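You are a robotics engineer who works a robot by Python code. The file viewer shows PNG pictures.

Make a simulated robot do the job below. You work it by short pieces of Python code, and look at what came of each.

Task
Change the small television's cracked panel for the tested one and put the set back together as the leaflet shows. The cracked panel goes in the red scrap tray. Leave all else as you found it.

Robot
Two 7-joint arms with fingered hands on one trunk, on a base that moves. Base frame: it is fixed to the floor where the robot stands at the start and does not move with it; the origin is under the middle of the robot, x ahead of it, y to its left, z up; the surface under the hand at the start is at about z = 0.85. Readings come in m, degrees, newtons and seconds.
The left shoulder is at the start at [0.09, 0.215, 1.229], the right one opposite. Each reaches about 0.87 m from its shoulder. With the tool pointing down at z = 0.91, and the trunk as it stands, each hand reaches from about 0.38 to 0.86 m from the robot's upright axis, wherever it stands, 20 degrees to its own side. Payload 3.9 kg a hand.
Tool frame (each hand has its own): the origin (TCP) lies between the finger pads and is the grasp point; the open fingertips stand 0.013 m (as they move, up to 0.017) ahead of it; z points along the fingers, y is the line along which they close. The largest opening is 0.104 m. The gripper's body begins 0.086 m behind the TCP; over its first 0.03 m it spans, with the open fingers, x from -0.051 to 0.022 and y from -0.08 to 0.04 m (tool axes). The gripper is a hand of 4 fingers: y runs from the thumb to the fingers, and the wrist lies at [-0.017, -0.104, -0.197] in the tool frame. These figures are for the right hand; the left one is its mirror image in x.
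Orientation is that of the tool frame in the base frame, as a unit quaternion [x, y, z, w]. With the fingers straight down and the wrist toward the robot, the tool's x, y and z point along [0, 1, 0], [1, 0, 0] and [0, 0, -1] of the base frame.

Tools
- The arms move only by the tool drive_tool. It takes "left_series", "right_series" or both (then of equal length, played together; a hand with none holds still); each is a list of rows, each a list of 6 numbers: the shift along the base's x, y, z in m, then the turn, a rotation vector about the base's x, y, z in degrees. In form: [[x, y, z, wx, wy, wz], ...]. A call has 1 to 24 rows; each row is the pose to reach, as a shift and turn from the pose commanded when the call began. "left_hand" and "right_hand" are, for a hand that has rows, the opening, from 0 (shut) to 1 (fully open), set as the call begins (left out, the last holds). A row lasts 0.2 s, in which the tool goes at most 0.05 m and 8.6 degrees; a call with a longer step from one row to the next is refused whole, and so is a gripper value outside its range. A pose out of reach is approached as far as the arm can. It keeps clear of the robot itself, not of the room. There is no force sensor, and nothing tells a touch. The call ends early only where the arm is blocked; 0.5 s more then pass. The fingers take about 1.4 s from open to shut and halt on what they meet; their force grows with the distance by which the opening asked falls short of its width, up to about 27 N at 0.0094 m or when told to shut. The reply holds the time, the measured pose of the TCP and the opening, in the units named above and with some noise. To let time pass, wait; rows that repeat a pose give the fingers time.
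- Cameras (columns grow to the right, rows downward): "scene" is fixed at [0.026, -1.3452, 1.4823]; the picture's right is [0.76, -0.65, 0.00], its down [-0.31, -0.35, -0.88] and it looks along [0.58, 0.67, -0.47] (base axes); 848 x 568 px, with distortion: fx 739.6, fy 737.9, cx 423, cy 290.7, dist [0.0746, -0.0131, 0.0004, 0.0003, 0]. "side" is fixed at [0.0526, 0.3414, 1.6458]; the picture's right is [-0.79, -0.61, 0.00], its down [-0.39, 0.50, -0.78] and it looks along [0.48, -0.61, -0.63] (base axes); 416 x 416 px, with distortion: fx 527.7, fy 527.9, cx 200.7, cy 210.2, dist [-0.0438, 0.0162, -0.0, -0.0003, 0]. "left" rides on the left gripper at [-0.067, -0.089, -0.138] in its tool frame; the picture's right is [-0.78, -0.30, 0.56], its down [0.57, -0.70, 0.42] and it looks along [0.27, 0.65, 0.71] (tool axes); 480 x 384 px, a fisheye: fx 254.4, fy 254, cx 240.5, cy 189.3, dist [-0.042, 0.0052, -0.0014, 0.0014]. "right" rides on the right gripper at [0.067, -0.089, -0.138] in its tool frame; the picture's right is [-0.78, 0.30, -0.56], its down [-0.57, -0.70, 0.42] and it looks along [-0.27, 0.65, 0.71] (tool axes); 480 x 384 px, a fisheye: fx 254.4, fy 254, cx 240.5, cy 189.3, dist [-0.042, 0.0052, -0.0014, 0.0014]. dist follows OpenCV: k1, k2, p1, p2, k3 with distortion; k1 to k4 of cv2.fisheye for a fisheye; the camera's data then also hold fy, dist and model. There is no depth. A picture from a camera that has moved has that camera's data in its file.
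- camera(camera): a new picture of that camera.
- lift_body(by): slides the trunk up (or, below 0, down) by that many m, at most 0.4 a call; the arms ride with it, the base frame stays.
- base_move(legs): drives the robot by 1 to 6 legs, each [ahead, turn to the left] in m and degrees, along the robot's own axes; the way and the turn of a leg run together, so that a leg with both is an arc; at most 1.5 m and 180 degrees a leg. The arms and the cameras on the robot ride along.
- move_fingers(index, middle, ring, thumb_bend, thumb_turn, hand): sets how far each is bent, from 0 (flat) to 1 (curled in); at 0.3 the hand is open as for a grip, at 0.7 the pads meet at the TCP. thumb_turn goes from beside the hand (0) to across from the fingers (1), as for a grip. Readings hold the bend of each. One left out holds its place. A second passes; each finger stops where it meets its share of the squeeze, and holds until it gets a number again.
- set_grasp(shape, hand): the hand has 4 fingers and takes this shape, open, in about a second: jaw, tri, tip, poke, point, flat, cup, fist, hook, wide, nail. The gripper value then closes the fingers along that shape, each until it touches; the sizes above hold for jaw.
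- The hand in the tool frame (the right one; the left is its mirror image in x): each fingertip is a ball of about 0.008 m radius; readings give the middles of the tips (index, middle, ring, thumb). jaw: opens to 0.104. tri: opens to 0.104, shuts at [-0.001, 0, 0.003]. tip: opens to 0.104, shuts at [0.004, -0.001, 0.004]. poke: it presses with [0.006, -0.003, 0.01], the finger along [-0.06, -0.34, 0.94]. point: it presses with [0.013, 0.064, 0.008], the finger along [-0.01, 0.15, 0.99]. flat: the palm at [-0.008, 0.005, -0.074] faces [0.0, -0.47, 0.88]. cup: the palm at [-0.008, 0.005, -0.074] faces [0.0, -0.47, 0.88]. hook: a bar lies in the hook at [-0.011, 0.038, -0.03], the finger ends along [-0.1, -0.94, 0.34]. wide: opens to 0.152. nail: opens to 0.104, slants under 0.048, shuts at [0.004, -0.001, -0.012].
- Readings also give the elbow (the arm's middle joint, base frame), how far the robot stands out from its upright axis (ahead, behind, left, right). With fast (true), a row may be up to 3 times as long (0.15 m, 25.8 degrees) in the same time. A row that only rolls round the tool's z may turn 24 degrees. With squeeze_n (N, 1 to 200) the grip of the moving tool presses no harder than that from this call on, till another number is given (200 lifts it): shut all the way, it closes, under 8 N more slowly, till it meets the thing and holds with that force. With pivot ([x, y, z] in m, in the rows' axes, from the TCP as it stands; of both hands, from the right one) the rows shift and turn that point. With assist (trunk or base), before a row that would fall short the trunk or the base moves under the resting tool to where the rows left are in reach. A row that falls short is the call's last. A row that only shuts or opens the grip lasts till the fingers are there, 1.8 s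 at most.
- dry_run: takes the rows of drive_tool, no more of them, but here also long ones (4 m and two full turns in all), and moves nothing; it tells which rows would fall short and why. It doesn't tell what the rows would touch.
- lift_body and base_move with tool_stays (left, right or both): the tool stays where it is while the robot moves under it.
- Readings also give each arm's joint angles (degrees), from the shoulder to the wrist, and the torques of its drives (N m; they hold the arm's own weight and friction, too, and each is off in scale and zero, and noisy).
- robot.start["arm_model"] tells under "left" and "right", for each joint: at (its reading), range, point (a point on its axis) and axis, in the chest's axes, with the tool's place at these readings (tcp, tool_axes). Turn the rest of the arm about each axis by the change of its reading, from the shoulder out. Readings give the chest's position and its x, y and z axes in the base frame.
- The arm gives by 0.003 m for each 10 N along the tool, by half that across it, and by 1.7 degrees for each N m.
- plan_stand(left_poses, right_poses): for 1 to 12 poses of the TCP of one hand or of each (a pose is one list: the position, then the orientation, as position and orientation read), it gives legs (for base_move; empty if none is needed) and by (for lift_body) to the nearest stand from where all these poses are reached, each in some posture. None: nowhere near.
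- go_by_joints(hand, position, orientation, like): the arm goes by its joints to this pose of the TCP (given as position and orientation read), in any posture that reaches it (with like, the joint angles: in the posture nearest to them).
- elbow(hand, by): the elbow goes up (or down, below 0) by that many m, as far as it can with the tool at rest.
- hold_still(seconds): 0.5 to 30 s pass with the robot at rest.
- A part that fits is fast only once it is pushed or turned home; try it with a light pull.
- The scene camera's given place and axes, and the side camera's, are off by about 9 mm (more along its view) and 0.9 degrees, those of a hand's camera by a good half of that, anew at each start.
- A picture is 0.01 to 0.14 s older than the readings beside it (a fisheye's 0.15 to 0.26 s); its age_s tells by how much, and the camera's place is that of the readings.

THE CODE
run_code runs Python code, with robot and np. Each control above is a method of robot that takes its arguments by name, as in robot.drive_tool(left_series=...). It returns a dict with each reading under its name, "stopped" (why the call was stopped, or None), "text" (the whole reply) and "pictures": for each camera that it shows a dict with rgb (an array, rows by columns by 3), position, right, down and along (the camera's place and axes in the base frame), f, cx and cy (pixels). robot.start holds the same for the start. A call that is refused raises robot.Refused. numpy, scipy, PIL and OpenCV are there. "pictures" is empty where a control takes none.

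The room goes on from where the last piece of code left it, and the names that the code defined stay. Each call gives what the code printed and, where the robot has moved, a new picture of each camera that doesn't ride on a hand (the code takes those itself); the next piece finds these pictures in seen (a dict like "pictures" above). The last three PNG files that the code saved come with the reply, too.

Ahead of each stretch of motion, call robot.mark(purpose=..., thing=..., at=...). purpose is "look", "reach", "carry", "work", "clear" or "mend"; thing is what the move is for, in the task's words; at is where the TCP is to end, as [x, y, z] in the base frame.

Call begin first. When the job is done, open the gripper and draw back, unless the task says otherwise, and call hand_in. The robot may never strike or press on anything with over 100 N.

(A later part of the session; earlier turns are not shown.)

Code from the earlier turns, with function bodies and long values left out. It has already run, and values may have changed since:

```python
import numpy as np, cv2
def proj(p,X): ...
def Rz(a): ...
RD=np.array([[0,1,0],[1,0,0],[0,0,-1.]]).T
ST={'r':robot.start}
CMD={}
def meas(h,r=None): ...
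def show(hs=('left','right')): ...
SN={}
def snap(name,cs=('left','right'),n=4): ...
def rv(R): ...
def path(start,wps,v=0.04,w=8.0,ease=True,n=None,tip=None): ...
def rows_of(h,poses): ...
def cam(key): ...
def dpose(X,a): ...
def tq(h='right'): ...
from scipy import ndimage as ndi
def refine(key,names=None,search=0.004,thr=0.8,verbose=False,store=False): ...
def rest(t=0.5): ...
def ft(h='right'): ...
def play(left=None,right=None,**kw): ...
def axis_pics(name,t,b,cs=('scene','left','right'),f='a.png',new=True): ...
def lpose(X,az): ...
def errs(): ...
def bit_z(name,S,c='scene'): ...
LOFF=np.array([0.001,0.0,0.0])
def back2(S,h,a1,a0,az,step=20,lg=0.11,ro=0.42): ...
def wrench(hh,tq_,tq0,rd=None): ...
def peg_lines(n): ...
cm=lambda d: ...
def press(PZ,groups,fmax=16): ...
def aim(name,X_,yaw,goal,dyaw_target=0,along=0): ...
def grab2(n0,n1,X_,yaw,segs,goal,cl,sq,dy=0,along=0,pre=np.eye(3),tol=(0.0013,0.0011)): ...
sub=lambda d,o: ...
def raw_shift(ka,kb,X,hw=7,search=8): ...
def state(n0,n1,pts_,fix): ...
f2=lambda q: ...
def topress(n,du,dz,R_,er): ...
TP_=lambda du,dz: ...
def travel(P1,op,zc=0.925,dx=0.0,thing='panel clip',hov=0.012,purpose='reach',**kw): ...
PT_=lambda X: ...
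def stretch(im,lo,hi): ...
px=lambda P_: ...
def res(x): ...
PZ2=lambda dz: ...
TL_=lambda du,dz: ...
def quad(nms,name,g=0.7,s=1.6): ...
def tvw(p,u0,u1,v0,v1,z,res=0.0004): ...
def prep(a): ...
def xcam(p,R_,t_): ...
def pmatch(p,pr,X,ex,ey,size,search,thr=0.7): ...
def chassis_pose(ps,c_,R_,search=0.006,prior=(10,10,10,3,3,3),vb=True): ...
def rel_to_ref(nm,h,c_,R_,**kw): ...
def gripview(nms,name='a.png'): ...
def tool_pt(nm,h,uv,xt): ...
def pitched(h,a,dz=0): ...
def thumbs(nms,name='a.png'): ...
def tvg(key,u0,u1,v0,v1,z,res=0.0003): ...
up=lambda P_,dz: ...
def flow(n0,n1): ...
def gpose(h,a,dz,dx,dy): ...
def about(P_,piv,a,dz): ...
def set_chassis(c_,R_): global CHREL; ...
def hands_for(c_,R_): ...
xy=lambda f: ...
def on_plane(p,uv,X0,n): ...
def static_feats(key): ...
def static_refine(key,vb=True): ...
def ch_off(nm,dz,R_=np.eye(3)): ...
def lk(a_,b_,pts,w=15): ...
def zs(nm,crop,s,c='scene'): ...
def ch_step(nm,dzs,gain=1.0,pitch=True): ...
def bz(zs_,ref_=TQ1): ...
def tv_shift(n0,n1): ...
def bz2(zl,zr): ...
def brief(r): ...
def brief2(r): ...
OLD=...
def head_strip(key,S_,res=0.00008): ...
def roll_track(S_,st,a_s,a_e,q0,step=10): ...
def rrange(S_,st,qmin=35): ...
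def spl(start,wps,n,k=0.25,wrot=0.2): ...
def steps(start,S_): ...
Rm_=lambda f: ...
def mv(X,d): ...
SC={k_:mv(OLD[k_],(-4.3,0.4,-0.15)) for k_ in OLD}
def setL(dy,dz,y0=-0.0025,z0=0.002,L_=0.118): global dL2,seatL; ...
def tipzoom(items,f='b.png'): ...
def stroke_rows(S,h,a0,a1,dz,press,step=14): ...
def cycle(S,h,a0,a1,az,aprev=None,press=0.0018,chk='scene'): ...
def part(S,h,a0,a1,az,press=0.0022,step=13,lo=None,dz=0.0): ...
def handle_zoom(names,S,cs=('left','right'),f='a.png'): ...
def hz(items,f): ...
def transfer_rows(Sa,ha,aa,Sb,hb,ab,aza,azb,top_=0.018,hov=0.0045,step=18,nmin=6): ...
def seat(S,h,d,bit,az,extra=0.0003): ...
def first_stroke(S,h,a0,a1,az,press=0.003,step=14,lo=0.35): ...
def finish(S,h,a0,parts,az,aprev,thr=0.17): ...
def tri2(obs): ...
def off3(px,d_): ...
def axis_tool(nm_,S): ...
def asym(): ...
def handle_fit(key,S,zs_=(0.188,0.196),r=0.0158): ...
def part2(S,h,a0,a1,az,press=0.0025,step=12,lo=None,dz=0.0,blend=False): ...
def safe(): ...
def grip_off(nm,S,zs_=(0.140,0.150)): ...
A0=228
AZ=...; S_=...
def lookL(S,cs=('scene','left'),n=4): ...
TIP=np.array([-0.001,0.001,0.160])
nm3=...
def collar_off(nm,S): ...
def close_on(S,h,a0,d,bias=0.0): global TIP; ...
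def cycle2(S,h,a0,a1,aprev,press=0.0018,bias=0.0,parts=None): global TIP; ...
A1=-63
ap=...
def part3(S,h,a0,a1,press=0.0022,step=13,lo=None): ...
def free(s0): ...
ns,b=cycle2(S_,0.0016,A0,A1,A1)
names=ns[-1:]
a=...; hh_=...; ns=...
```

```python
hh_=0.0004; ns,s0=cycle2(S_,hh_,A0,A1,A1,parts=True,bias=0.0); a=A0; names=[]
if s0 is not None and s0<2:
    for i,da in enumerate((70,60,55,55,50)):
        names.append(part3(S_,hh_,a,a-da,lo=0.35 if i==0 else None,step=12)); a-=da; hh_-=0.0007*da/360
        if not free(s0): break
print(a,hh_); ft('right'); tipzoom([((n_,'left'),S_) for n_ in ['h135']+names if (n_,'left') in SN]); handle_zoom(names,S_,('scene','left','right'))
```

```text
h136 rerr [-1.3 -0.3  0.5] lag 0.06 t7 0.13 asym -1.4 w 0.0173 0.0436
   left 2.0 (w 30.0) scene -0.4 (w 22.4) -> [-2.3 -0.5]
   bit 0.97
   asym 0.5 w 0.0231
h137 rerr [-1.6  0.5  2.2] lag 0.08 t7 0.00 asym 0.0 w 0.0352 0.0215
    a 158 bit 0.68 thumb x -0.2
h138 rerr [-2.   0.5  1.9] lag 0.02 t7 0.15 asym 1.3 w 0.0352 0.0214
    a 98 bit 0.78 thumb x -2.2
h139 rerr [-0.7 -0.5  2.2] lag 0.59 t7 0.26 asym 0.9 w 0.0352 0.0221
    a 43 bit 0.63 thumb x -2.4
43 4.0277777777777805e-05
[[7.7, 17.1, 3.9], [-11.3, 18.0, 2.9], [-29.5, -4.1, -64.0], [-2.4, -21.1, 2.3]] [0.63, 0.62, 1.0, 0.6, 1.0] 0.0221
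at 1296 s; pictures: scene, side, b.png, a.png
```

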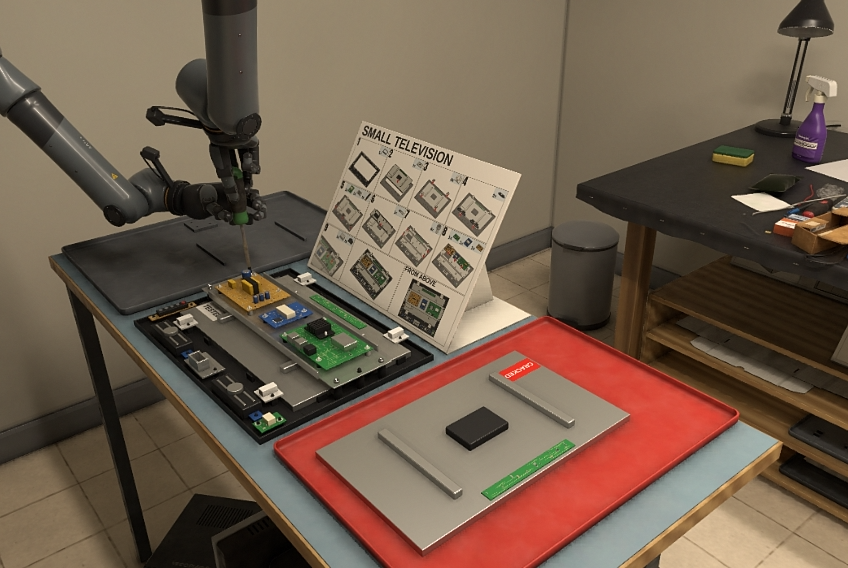

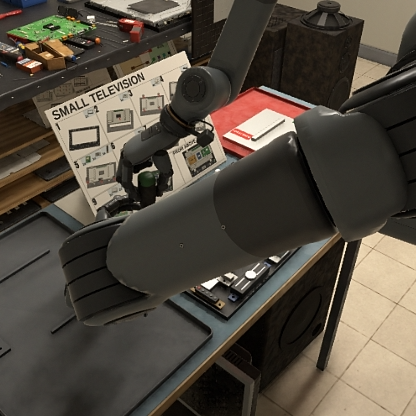

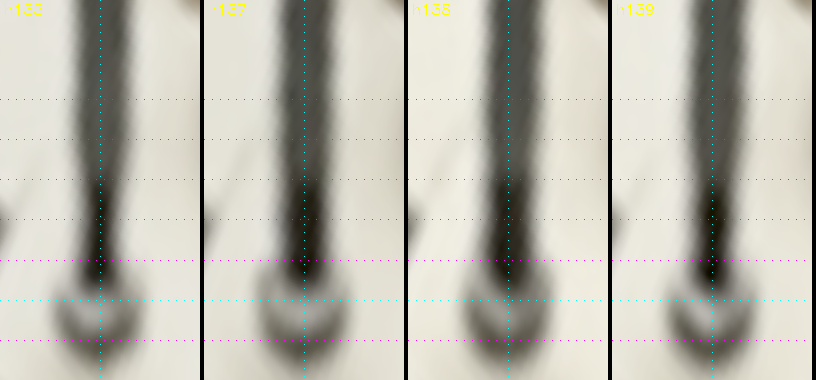

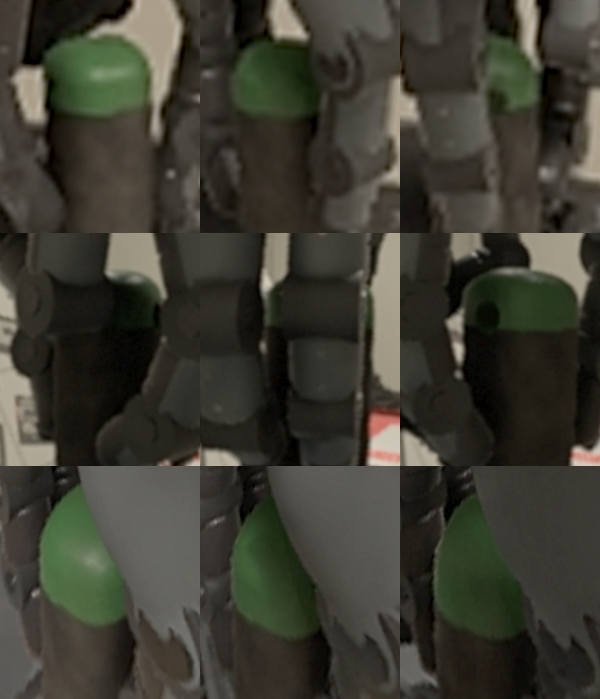

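```python
def snug(S,h,a,das,goal=0.42):
    ns=[]
    for da in das:
        ns.append(part3(S,h,a,a-da,step=9)); a-=da
        if tq()[6]>goal or asym()>4.2 or ST['r']['right_fingertips'][3][0]>0.002 or ST['r']['right_fingertips'][3][0]<-0.0042: break
    ft('right'); return ns,a
ns,a=snug(S_,0.0,a,(32,20,16)); print(a)
tipzoom([((n_,'left'),S_) for n_ in names[-1:]+ns]); handle_zoom(names[-1:]+ns,S_,('scene','left','right'))
```

```text
h140 rerr [-0.9 -0.3  2.2] lag 0.77 t7 0.34 asym -3.7 w 0.0352 0.0221
    a 11 bit 0.66 thumb x -2.3
h141 rerr [-1.6  0.3  1.9] lag 1.05 t7 0.48 asym -4.0 w 0.0352 0.0208
    a -9 bit 0.91 thumb x -1.0
[[8.8, 19.4, 4.4], [-10.8, 15.4, 3.4], [-29.5, -4.1, -64.0], [-1.0, -20.9, 3.1]] [0.6, 0.64, 1.0, 0.6, 1.0] 0.0208
-9
at 1298 s; pictures: scene, side, b.png, a.png
```

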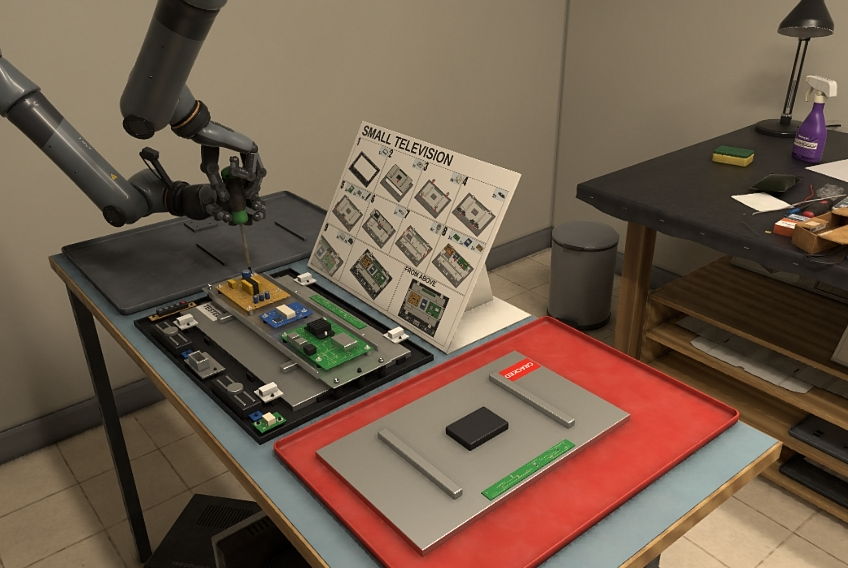

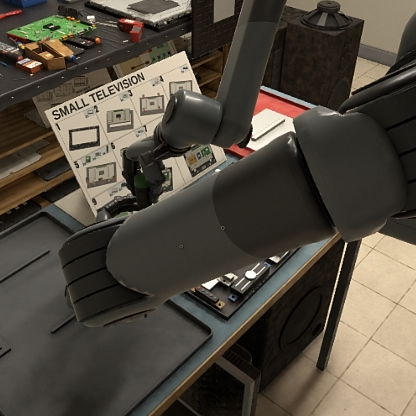

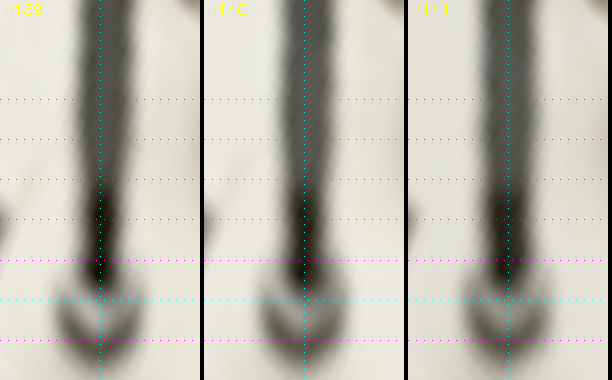

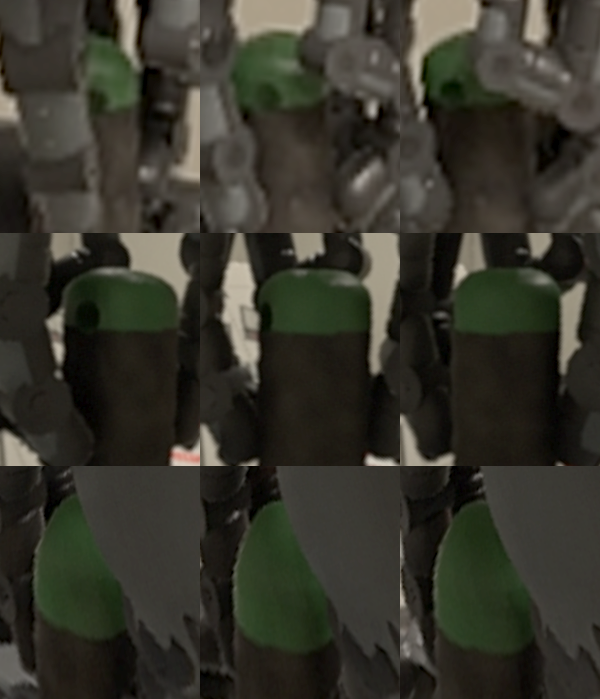

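```python
A0=242; A1=-55; TIP=np.array([0.001,0.001,0.160])
sl,sr=transfer_rows(S_,-0.0005,a,SC['LN'],0.0032,A0,AZ,AZ,hov=0.006); print(len(sl),steps(CMD['right'],sr),steps(CMD['left'],sl))
rr=robot.dry_run(left_series=rows_of('left',sl),right_series=rows_of('right',sr)); print(rr['text'][:22])
if rr['text'].startswith('every'):
    robot.mark(purpose='reach',thing='chassis screw (near left)',at=[float(v) for v in dpose(SC['LN']+[0,0,0.0032],A0)[0]])
    play(left=sl,right=sr,lh=0.5); rest(); S_=SC['LN']; ft('right')
    nm=lookL(S_); print('bit',bit_z(nm,S_)*1e3-13)
    tipzoom([((nm,c_),S_) for c_ in ('scene','left')]+[(('m1','scene'),S_),(('s0','scene'),OLD['LN'])]+[((nm,'left'),SC['LF'])])
    axis_pics(nm,S_,S_+[0,0,0.205],cs=('scene','left'),new=False)
else: print(rr['text'])
```

```text
20 (np.float64(0.007), np.float64(16.5)) (np.float64(0.007), np.float64(0.0))
every row is in reach

left [ 0.5344 -0.2097  1.0097] w 0.0486 q [46.0, 46.7, -103.0, 90.0, 59.0, 41.2, 82.9]  err mm [-0.4  1.4  0.7] deg [ 0.43  0.06 -0.11]
right [ 0.5305 -0.2118  1.053 ] w 0.0203 q [99.2, 12.6, -123.5, 65.0, -54.1, 86.4, 0.7]  err mm [-0.1 -0.4  1.1] deg [-0.08 -0.33  0.23]
t 1303.0 stand [ 0.0792 -0.2584  7.793   1.4198]
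[[7.7, 19.1, 4.6], [-11.4, 16.4, 3.7], [-29.5, -4.1, -64.0], [-0.5, -21.3, 2.4]] [0.61, 0.64, 1.0, 0.6, 1.0] 0.0219
h142 rerr [ 0.1 -0.7  0.8] lag -0.02 t7 0.12 asym -2.7 w 0.0486 0.0219
bit 9.787751914933374
[array([ 0.91, -0.41,  0.  ]), array([-0.91, -0.42, -0.  ])]
at 1303 s; pictures: scene, side, b.png, a.png
```

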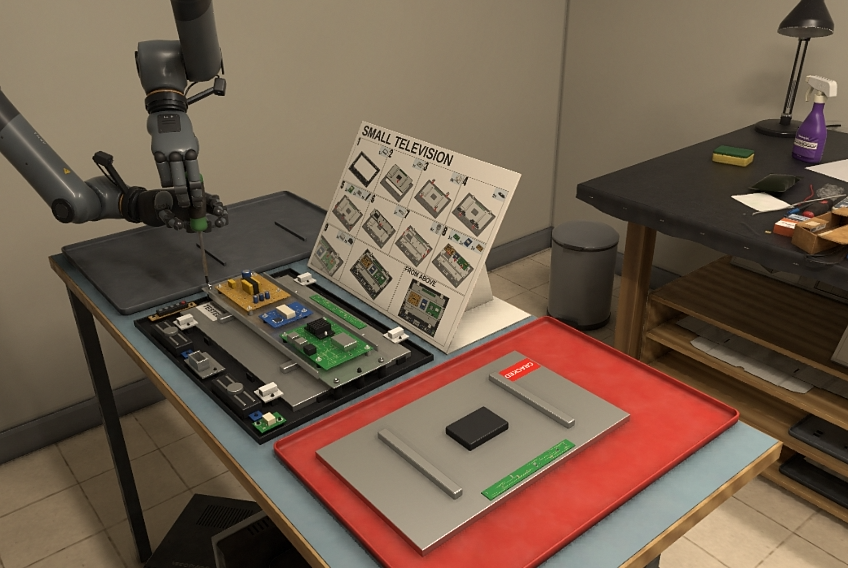

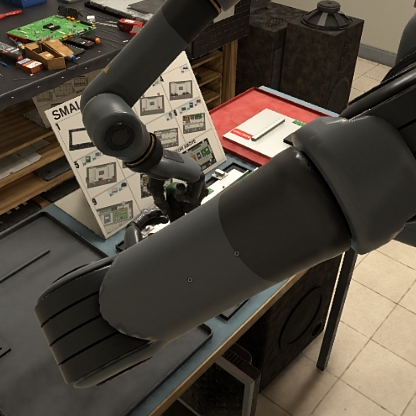

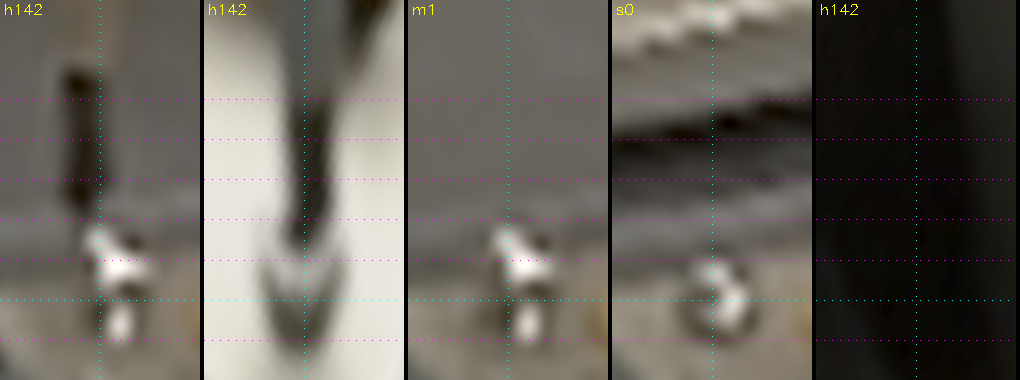

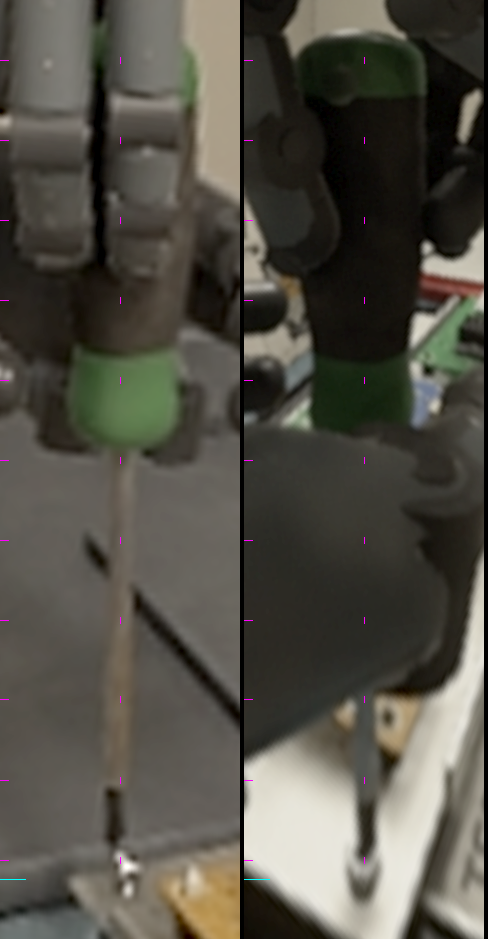

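```python
robot.mark(purpose='work',thing='chassis screw (near left)',at=[float(v) for v in dpose(S_+[0,0,0.0032],A0)[0]])
hh_=0.0032; tq0=tq('right'); pr,Rr=CMD['right']; d=np.array([0.0012,-0.0013,0])
play(left=path(CMD['left'],[lpose(S_+LOFF+[0,0,hh_-0.001],AZ)],n=4,ease=False),right=[(pr+d*f+[0,0,z],Rr) for f,z in ((0.7,-0.001),(1,-0.0026),(1,-0.005),(1,-0.0068))],lh=0.4,quiet=True); rest()
nm2=lookL(S_); print(wrench('right',tq('right'),tq0),'bit',bit_z(nm2,S_)*1e3-13); show()
tipzoom([((n_,c_),S_) for c_ in ('scene','left') for n_ in (nm,nm2)]+[(('h125','left'),SC['LF']),(('h126','left'),SC['LF'])])
```

```text
h143 rerr [-2.2  0.3  1.5] lag -0.13 t7 0.08 asym -3.5 w 0.0416 0.0218
[-0.4 -0.5 -3.6] bit 4.432517967000642
left [ 0.5322 -0.2106  1.004 ] w 0.0416 q [45.6, 46.0, -103.1, 88.9, 58.8, 41.7, 82.9]  err mm [-2.6  0.5  1. ] deg [ 0.43  0.06 -0.11]
right [ 0.5296 -0.2124  1.0466] w 0.0218 q [98.6, 12.5, -123.7, 64.7, -54.3, 86.0, 0.7]  err mm [-2.2  0.3  1.5] deg [-0.06 -0.22 -0.13]
t 1305.3 stand [ 0.0791 -0.2588  7.793   1.4198]
at 1305 s; pictures: scene, side, b.png
```

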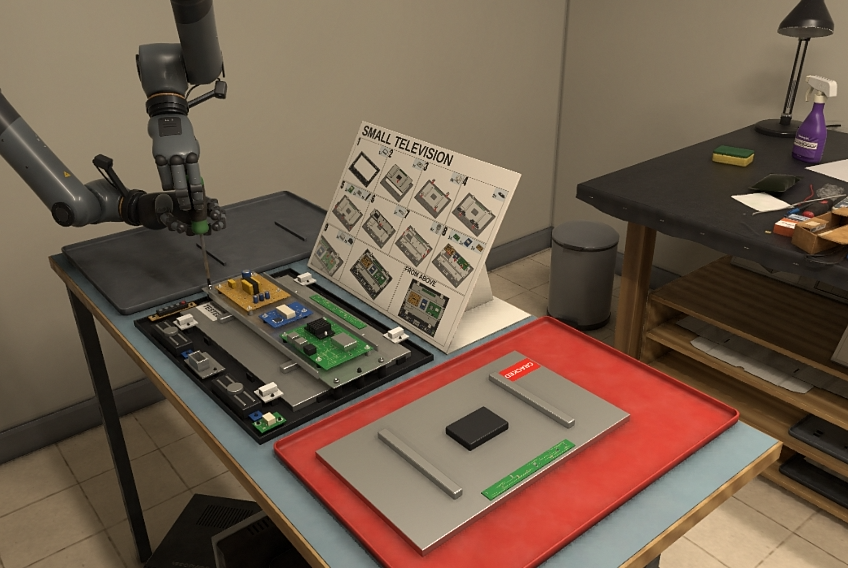

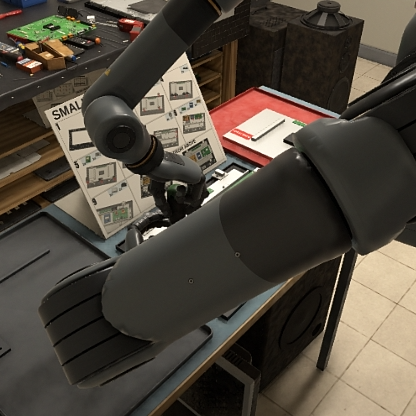

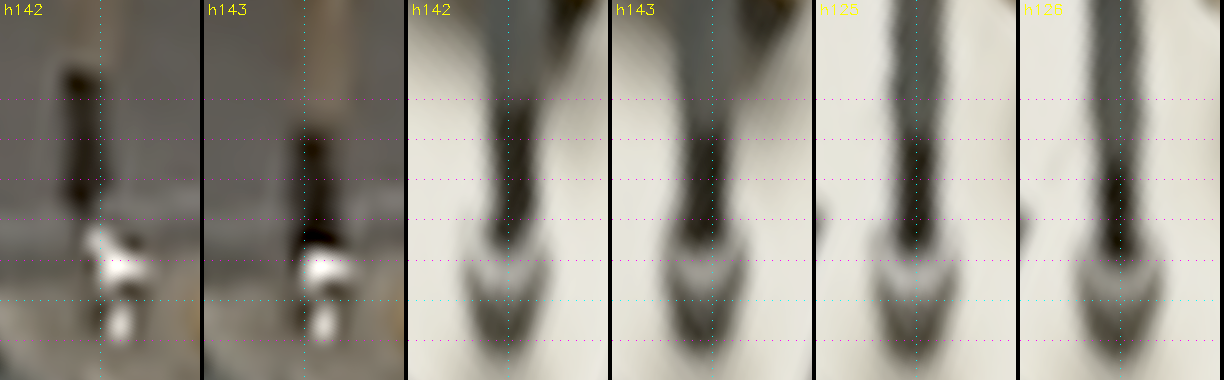

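```python
r_=first_stroke(S_,hh_,A0,A1,AZ,press=0.0024); names=[]
if r_ is not None:
    show(); nm3=lookL(S_); b=bit_z(nm3,S_)*1e3-13; print('bit',b); names=[nm3]
    if 2.0<b<3.6:
        for hh_ in (0.0027,0.0021):
            ns,b=cycle2(S_,hh_,A0,A1,A1); names+=ns[-1:]
            if b is None or abs(b-(hh_*1e3-0.4))>0.9 or tq()[6]>0.2 or abs(asym())>5: break
    tipzoom([((n_,'scene'),S_) for n_ in [nm2]+names]+[((n_,'left'),S_) for n_ in [nm2]+names if (n_,'left') in SN])
```

```text
24 [1.7 0.6 0. ] every row is in reach

left [ 0.5331 -0.211   1.0035] w 0.0366 q [45.6, 45.7, -103.2, 88.3, 58.7, 41.9, 83.1]  err mm [-1.7  0.1  1.1] deg [ 0.43  0.06 -0.11]
right [ 0.5281 -0.2136  1.0459] w 0.0214 q [83.0, 25.5, -103.7, 109.4, 66.2, -98.4, 169.0]  err mm [-1.5 -1.1  3. ] deg [-0.12 -0.4  -0.09]
t 1310.5 stand [ 0.0779 -0.2594  7.793   1.4219]
h144 rerr [-1.5 -1.1  3. ] lag -0.09 t7 -0.01 asym -3.9 w 0.0366 0.0214
bit 3.1548591684550367
h145 rerr [-0.7 -0.7  2.2] lag -0.02 t7 0.07 asym -1.0 w 0.0189 0.0447
   left -2.4 (w 28.4) scene 1.1 (w 19.0) -> [1.8 2.8]
   bit 3.23
   asym -1.6 w 0.0275
h146 rerr [-1.1 -0.2  0.8] lag 0.02 t7 0.03 asym -3.7 w 0.0381 0.0249
   bit 2.71
h147 rerr [-1.6 -0.4  1. ] lag 0.09 t7 0.09 asym -0.4 w 0.0203 0.0437
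   left -1.8 (w 27.2) scene 1.1 (w 18.6) -> [1.4 2. ]
   bit 2.60
   asym -3.0 w 0.0220
h148 rerr [-0.7  1.2  1.7] lag -0.09 t7 0.01 asym -4.3 w 0.0375 0.0234
   bit 1.89
at 1335 s; pictures: scene, side, b.png
```

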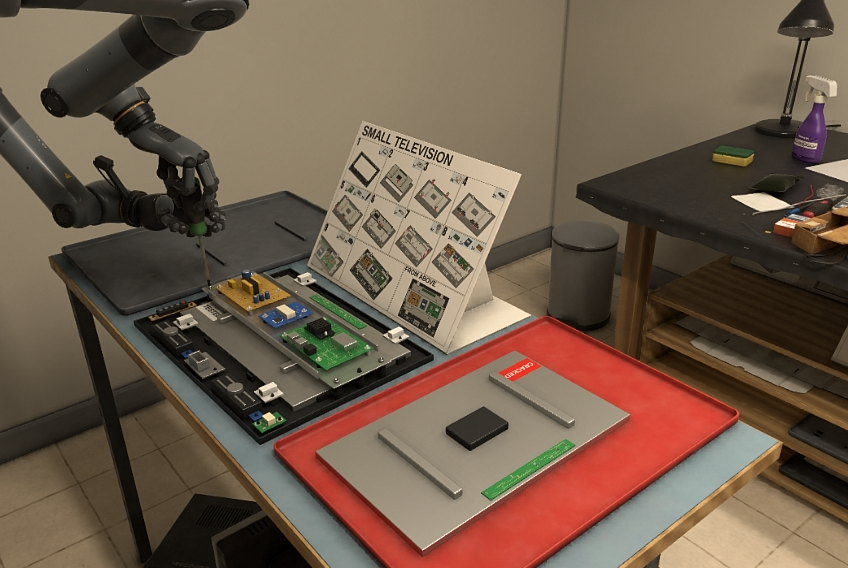

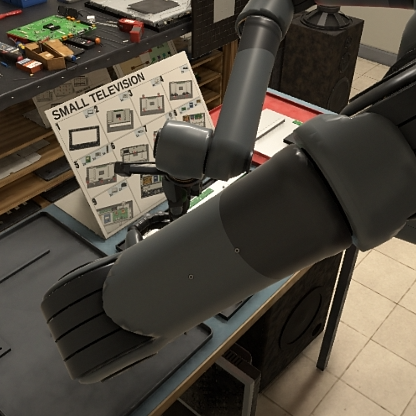

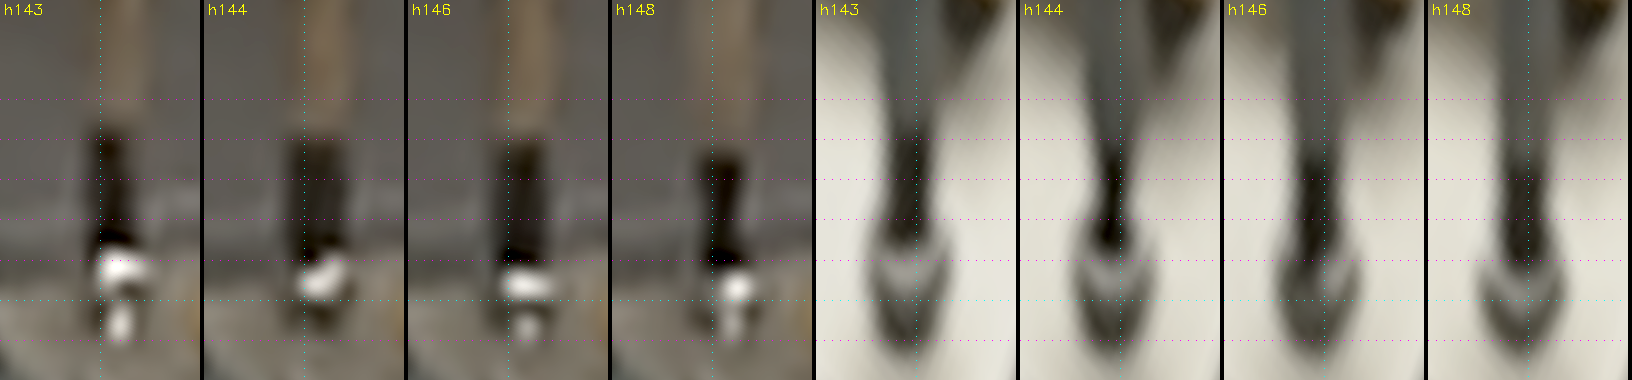

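```python
ns,b=cycle2(S_,0.0016,A0,A1,A1,bias=-0.001); names=ns[-1:]; a=A1
if b is not None and 0.5<b<1.9 and tq()[6]<0.18:
    hh_=0.0011; ns,s0=cycle2(S_,hh_,A0,A1,A1,parts=True,bias=-0.001); a=A0
    if s0 is not None and s0<3:
        for i,da in enumerate((297,)):
            names.append(part3(S_,hh_,a,a-da,lo=0.35 if i==0 else None,step=14)); a-=da; hh_-=0.0007*da/360
            if not free(s0): break
print(a,hh_); tipzoom([((n_,'scene'),S_) for n_ in names]+[((n_,'left'),S_) for n_ in names if (n_,'left') in SN])
```

```text
h149 rerr [-0.3  0.4 -0.4] lag 0.23 t7 0.12 asym 0.5 w 0.0187 0.0444
   left 0.2 (w 27.6) scene 0.1 (w 21.0) -> [-0.7  1. ]
   bit 2.12
   asym -0.3 w 0.0278
h150 rerr [-1.   0.1  1.3] lag -0.20 t7 0.09 asym 0.5 w 0.0366 0.0243
   bit 1.36
h151 rerr [-1.3  0.1  1. ] lag 0.09 t7 0.16 asym 0.0 w 0.0190 0.0437
   left -1.2 (w 27.6) scene 2.8 (w 19.2) -> [ 2.5 -2. ]
   bit 1.56
   asym -1.0 w 0.0265
h152 rerr [-1.2 -0.5  2.1] lag -0.20 t7 0.06 asym -1.0 w 0.0358 0.0256
    a -55 bit 0.64 thumb x -1.0
-55 0.0005225000000000001
at 1359 s; pictures: scene, side, b.png
```

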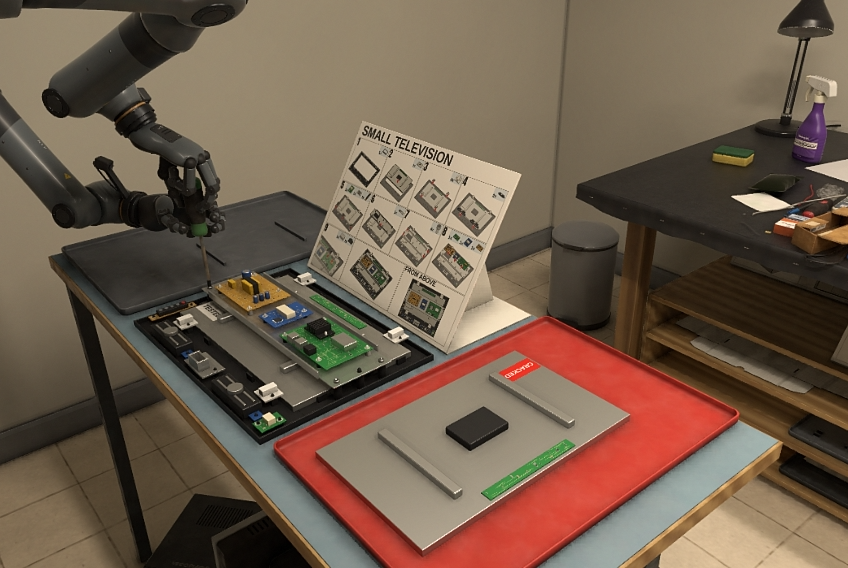

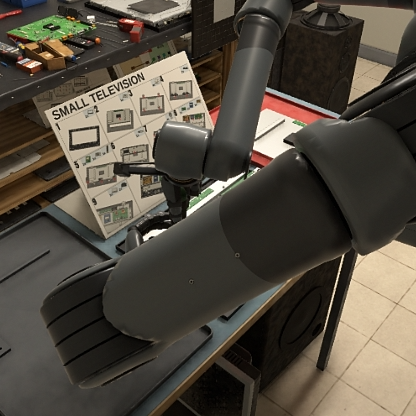

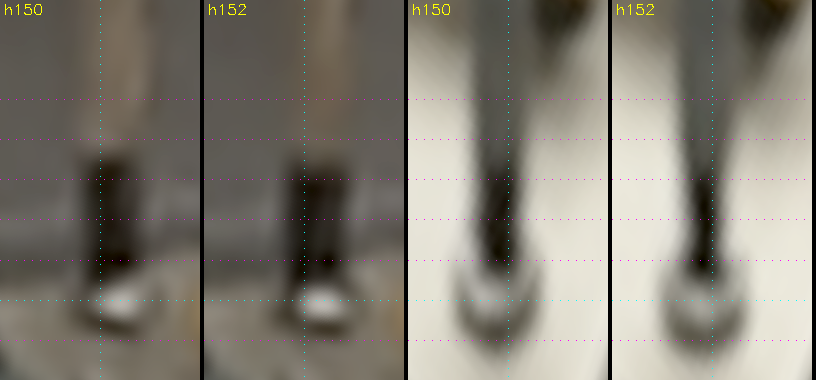

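```python
hh_=0.0005; ns,s0=cycle2(S_,hh_,A0,A1,A1,parts=True,bias=0.001); a=A0; names=[]
if s0 is not None and s0<2:
    for i,da in enumerate((100,55,50,45)):
        names.append(part3(S_,hh_,a,a-da,lo=0.35 if i==0 else None,step=12)); a-=da; hh_-=0.0007*da/360
        if not free(s0): break
print(a,hh_); ft('right'); tipzoom([((n_,c_),S_) for c_ in ('scene','left') for n_ in names if (n_,c_) in SN]); handle_zoom(names,S_,('scene','left','right'))
```

```text
h153 rerr [-0.1 -0.5  0.3] lag -0.02 t7 0.14 asym -0.8 w 0.0178 0.0439
   left 2.6 (w 29.6) scene -0.3 (w 23.4) -> [-2.6 -1.6]
   bit 0.65
   asym -0.7 w 0.0272
h154 rerr [-0.2 -0.5  2.7] lag -0.20 t7 0.07 asym -3.8 w 0.0342 0.0238
    a 142 bit 0.25 thumb x -0.3
h155 rerr [-1.3  0.5  2.1] lag 0.14 t7 0.24 asym -0.1 w 0.0342 0.0237
    a 87 bit 0.08 thumb x -1.7
87 0.0001986111111111111
[[8.7, 19.1, 3.2], [-10.8, 19.0, 2.2], [-29.9, -4.7, -64.3], [-1.7, -18.8, 2.0]] [0.61, 0.62, 1.0, 0.61, 1.0] 0.0237
at 1370 s; pictures: scene, side, b.png, a.png
```

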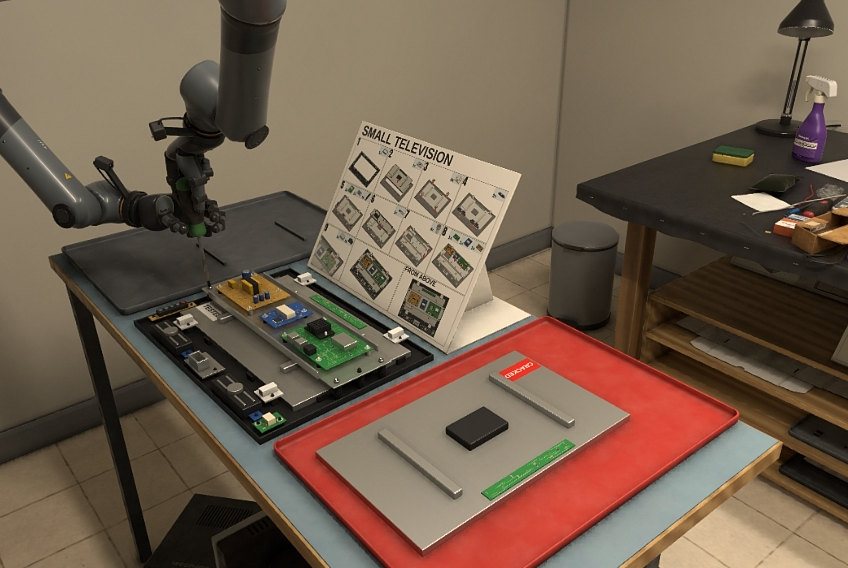

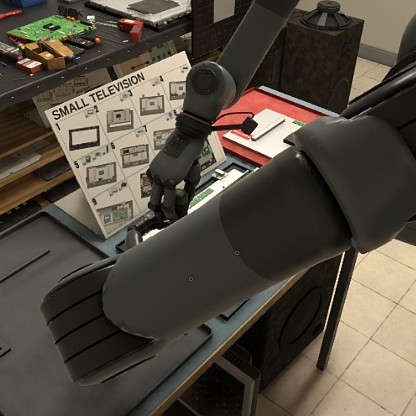

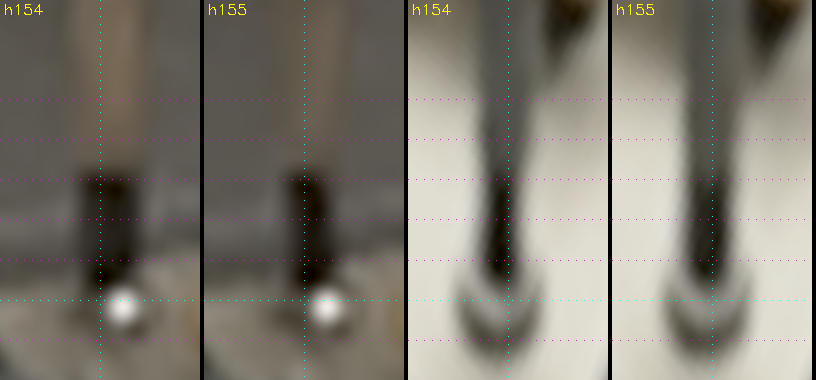

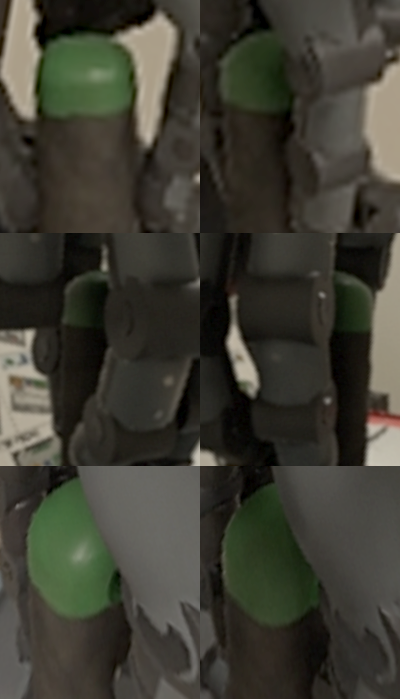

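```python
ns,a=snug(S_,0.0001,a,(36,20,18,14)); print(a)
tipzoom([((n_,c_),S_) for c_ in ('scene','left') for n_ in ns]); handle_zoom(names[-1:]+ns,S_,('scene','left','right'))
```

```text
h156 rerr [-1.1 -0.4  2.1] lag 0.36 t7 0.32 asym -1.1 w 0.0342 0.0232
    a 51 bit 0.21 thumb x -1.7
h157 rerr [-1.9  0.7  1.4] lag 0.75 t7 0.37 asym -7.7 w 0.0344 0.0228
    a 31 bit 0.64 thumb x -1.7
h158 rerr [-1.  -0.2  1. ] lag 0.24 t7 0.18 asym -11.7 w 0.0344 0.0208
    a 13 bit 1.38 thumb x 5.4
[[8.9, 22.6, 4.0], [-10.7, 10.9, 0.8], [-29.9, -4.7, -64.3], [5.4, -15.3, 1.6]] [0.58, 0.69, 1.0, 0.63, 0.98] 0.0208
13
at 1374 s; pictures: scene, side, b.png, a.png
```

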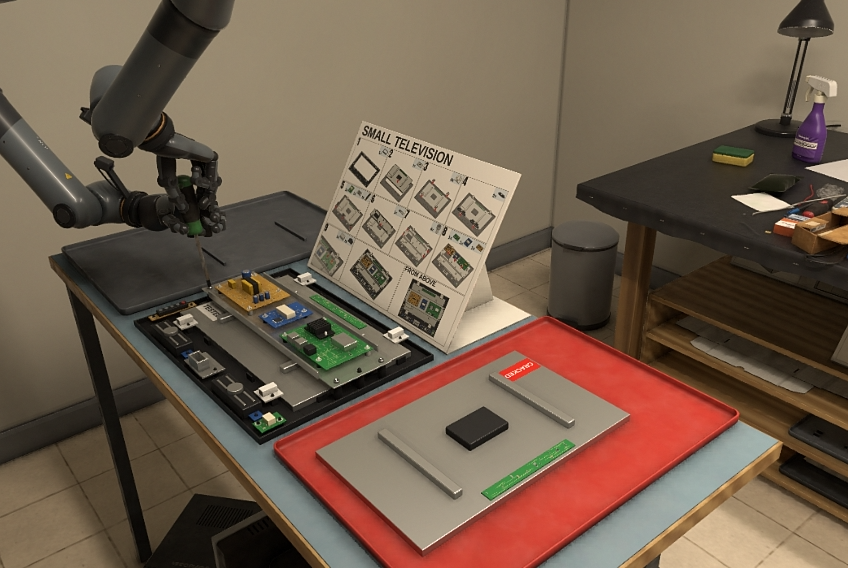

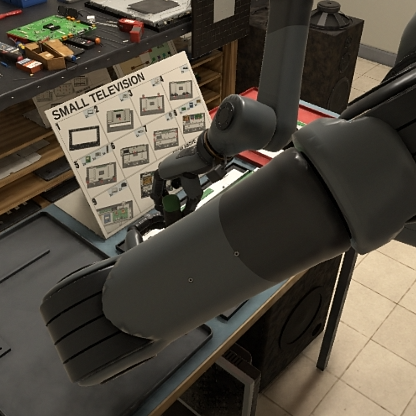

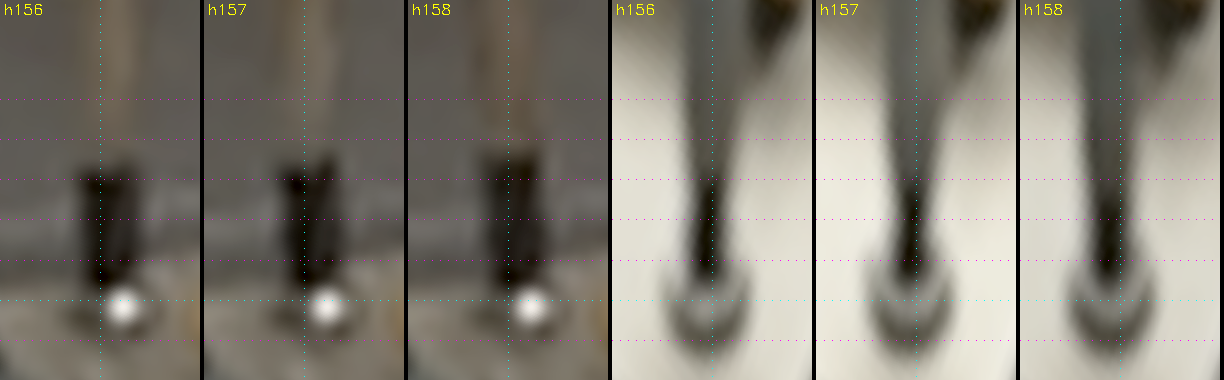

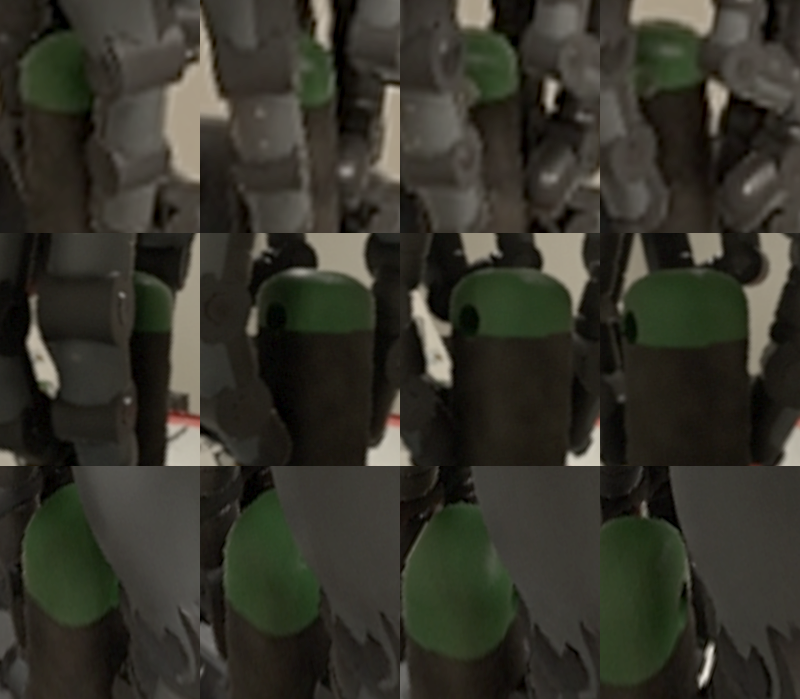

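```python
nm=ns[-1]; refine((nm,'right'),search=0.008)
axis_pics(nm,S_,S_+[0,0,0.205],cs=('scene','left','right'),new=False); collar_off(nm,S_); errs(); ft('left')
for n_ in ('h154','h155','h156','h157','h158'): print(n_,SN[n_,'scene']['rd']['left_joint torques'],SN[n_,'scene']['rd']['right_joint torques'])
```

```text
[array([ 0.91, -0.41,  0.  ]), array([-0.91, -0.41, -0.  ]), array([-0.38, -0.92, -0.  ])]
   left -0.2 (w 27.2) scene -7.8 (w 18.8) -> [-7.1 16.2]
left err [-1.4  1.2  0.3] rot [ 0.4  0.1 -0.1] w 0.0344  right err [-1.  -0.2  1. ] rot [0.2 0.1 0.2] w 0.0208  
[[-8.9, 25.6, 3.2], [10.6, 25.2, 3.9], [30.0, -7.0, -54.4], [-0.1, -26.6, 2.6]] [0.56, 0.55, 0.95, 0.57, 1.0] 0.0344
h154 [12.29, 3.16, 5.6, 3.26, -0.53, 1.14, -0.07] [16.54, 5.06, 6.65, -1.8, 0.75, 0.18, 0.07]
h155 [12.04, 4.07, 5.85, 3.39, -0.51, 1.08, -0.07] [14.79, 3.7, 5.19, -0.99, 0.48, -0.15, 0.24]
h156 [12.45, 3.8, 5.83, 3.28, -0.57, 1.15, -0.03] [12.62, 3.67, 4.01, -0.98, 0.17, -0.12, 0.32]
h157 [12.65, 3.67, 6.03, 3.59, -0.5, 1.06, 0.0] [12.89, 3.79, 4.96, -0.44, -0.3, -0.41, 0.37]
h158 [12.3, 3.12, 5.33, 2.99, -0.46, 1.21, -0.01] [14.0, 3.08, 6.05, 0.23, -0.6, -0.39, 0.18]
at 1374 s; pictures: a.png
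```

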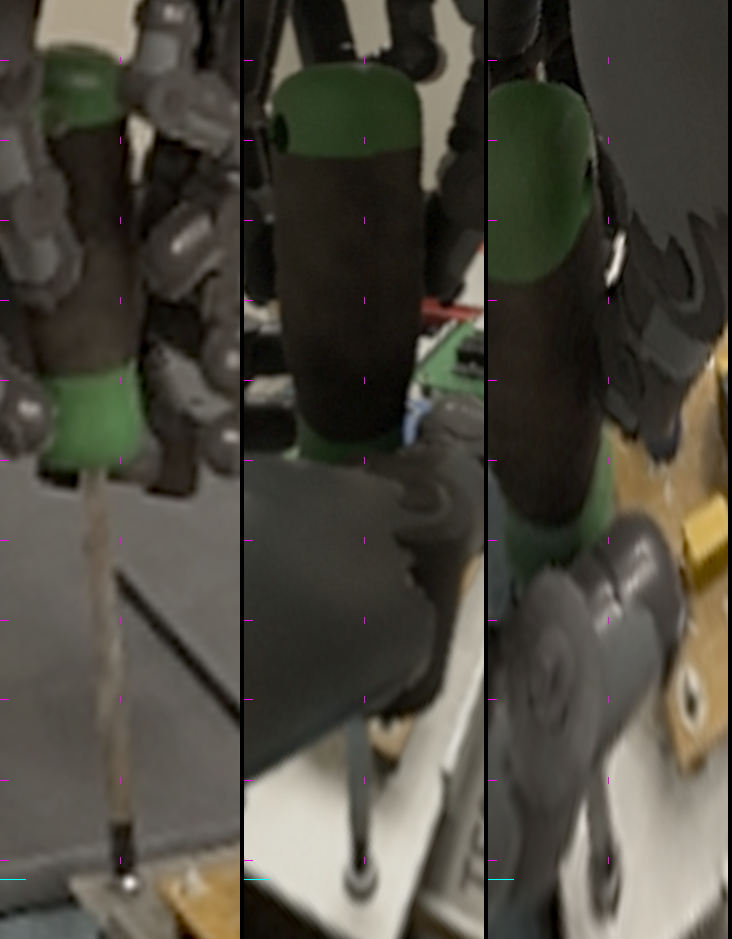

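```python
robot.mark(purpose='carry',thing='screwdriver',at=[0.805,0.122,0.871])
pl,Rl=CMD['left']; PLc=(pl+[-0.0035,0.0125,-0.0005],Rl)
play(left=path(CMD['left'],[PLc],n=3,ease=False),lh=0.42,quiet=True)
snap('m20',('scene','left'),2); ft('right')
play(left=[PLc],lh=0.10,quiet=True); ft('left'); ft('right')
snap('m21',('scene','left','right'),3)
for c_ in ('left','right'): refine(('m21',c_),search=0.008)
axis_pics('m21',S_,S_+[-0.006,0.024,0.2035],cs=('scene','left','right'),new=False); errs()
```

```text
[[9.9, 20.1, 3.4], [-10.7, 14.8, 3.2], [-29.7, -5.2, -63.6], [1.1, -17.7, 2.5]] [0.61, 0.65, 1.0, 0.63, 1.0] 0.0201
[[-7.6, 15.5, 4.5], [11.5, 16.5, 3.6], [30.7, -8.0, -59.3], [1.7, -20.8, 2.6]] [0.65, 0.64, 0.98, 0.6, 1.0] 0.0175
[[9.9, 20.1, 3.4], [-10.7, 14.8, 3.2], [-29.6, -5.3, -62.1], [-0.3, -17.2, 3.2]] [0.6, 0.65, 1.0, 0.63, 1.0] 0.0196
[array([ 0.92, -0.38,  0.07]), array([-0.9 , -0.43,  0.02]), array([-0.11, -0.99,  0.11])]
left err [-3.1 -0.9 -0.4] rot [ 0.5  0.  -0.2] w 0.0175  right err [-1.2  0.   0.5] rot [ 0.2  0.1 -0.1] w 0.0196
at 1377 s; pictures: scene, side, a.png
```

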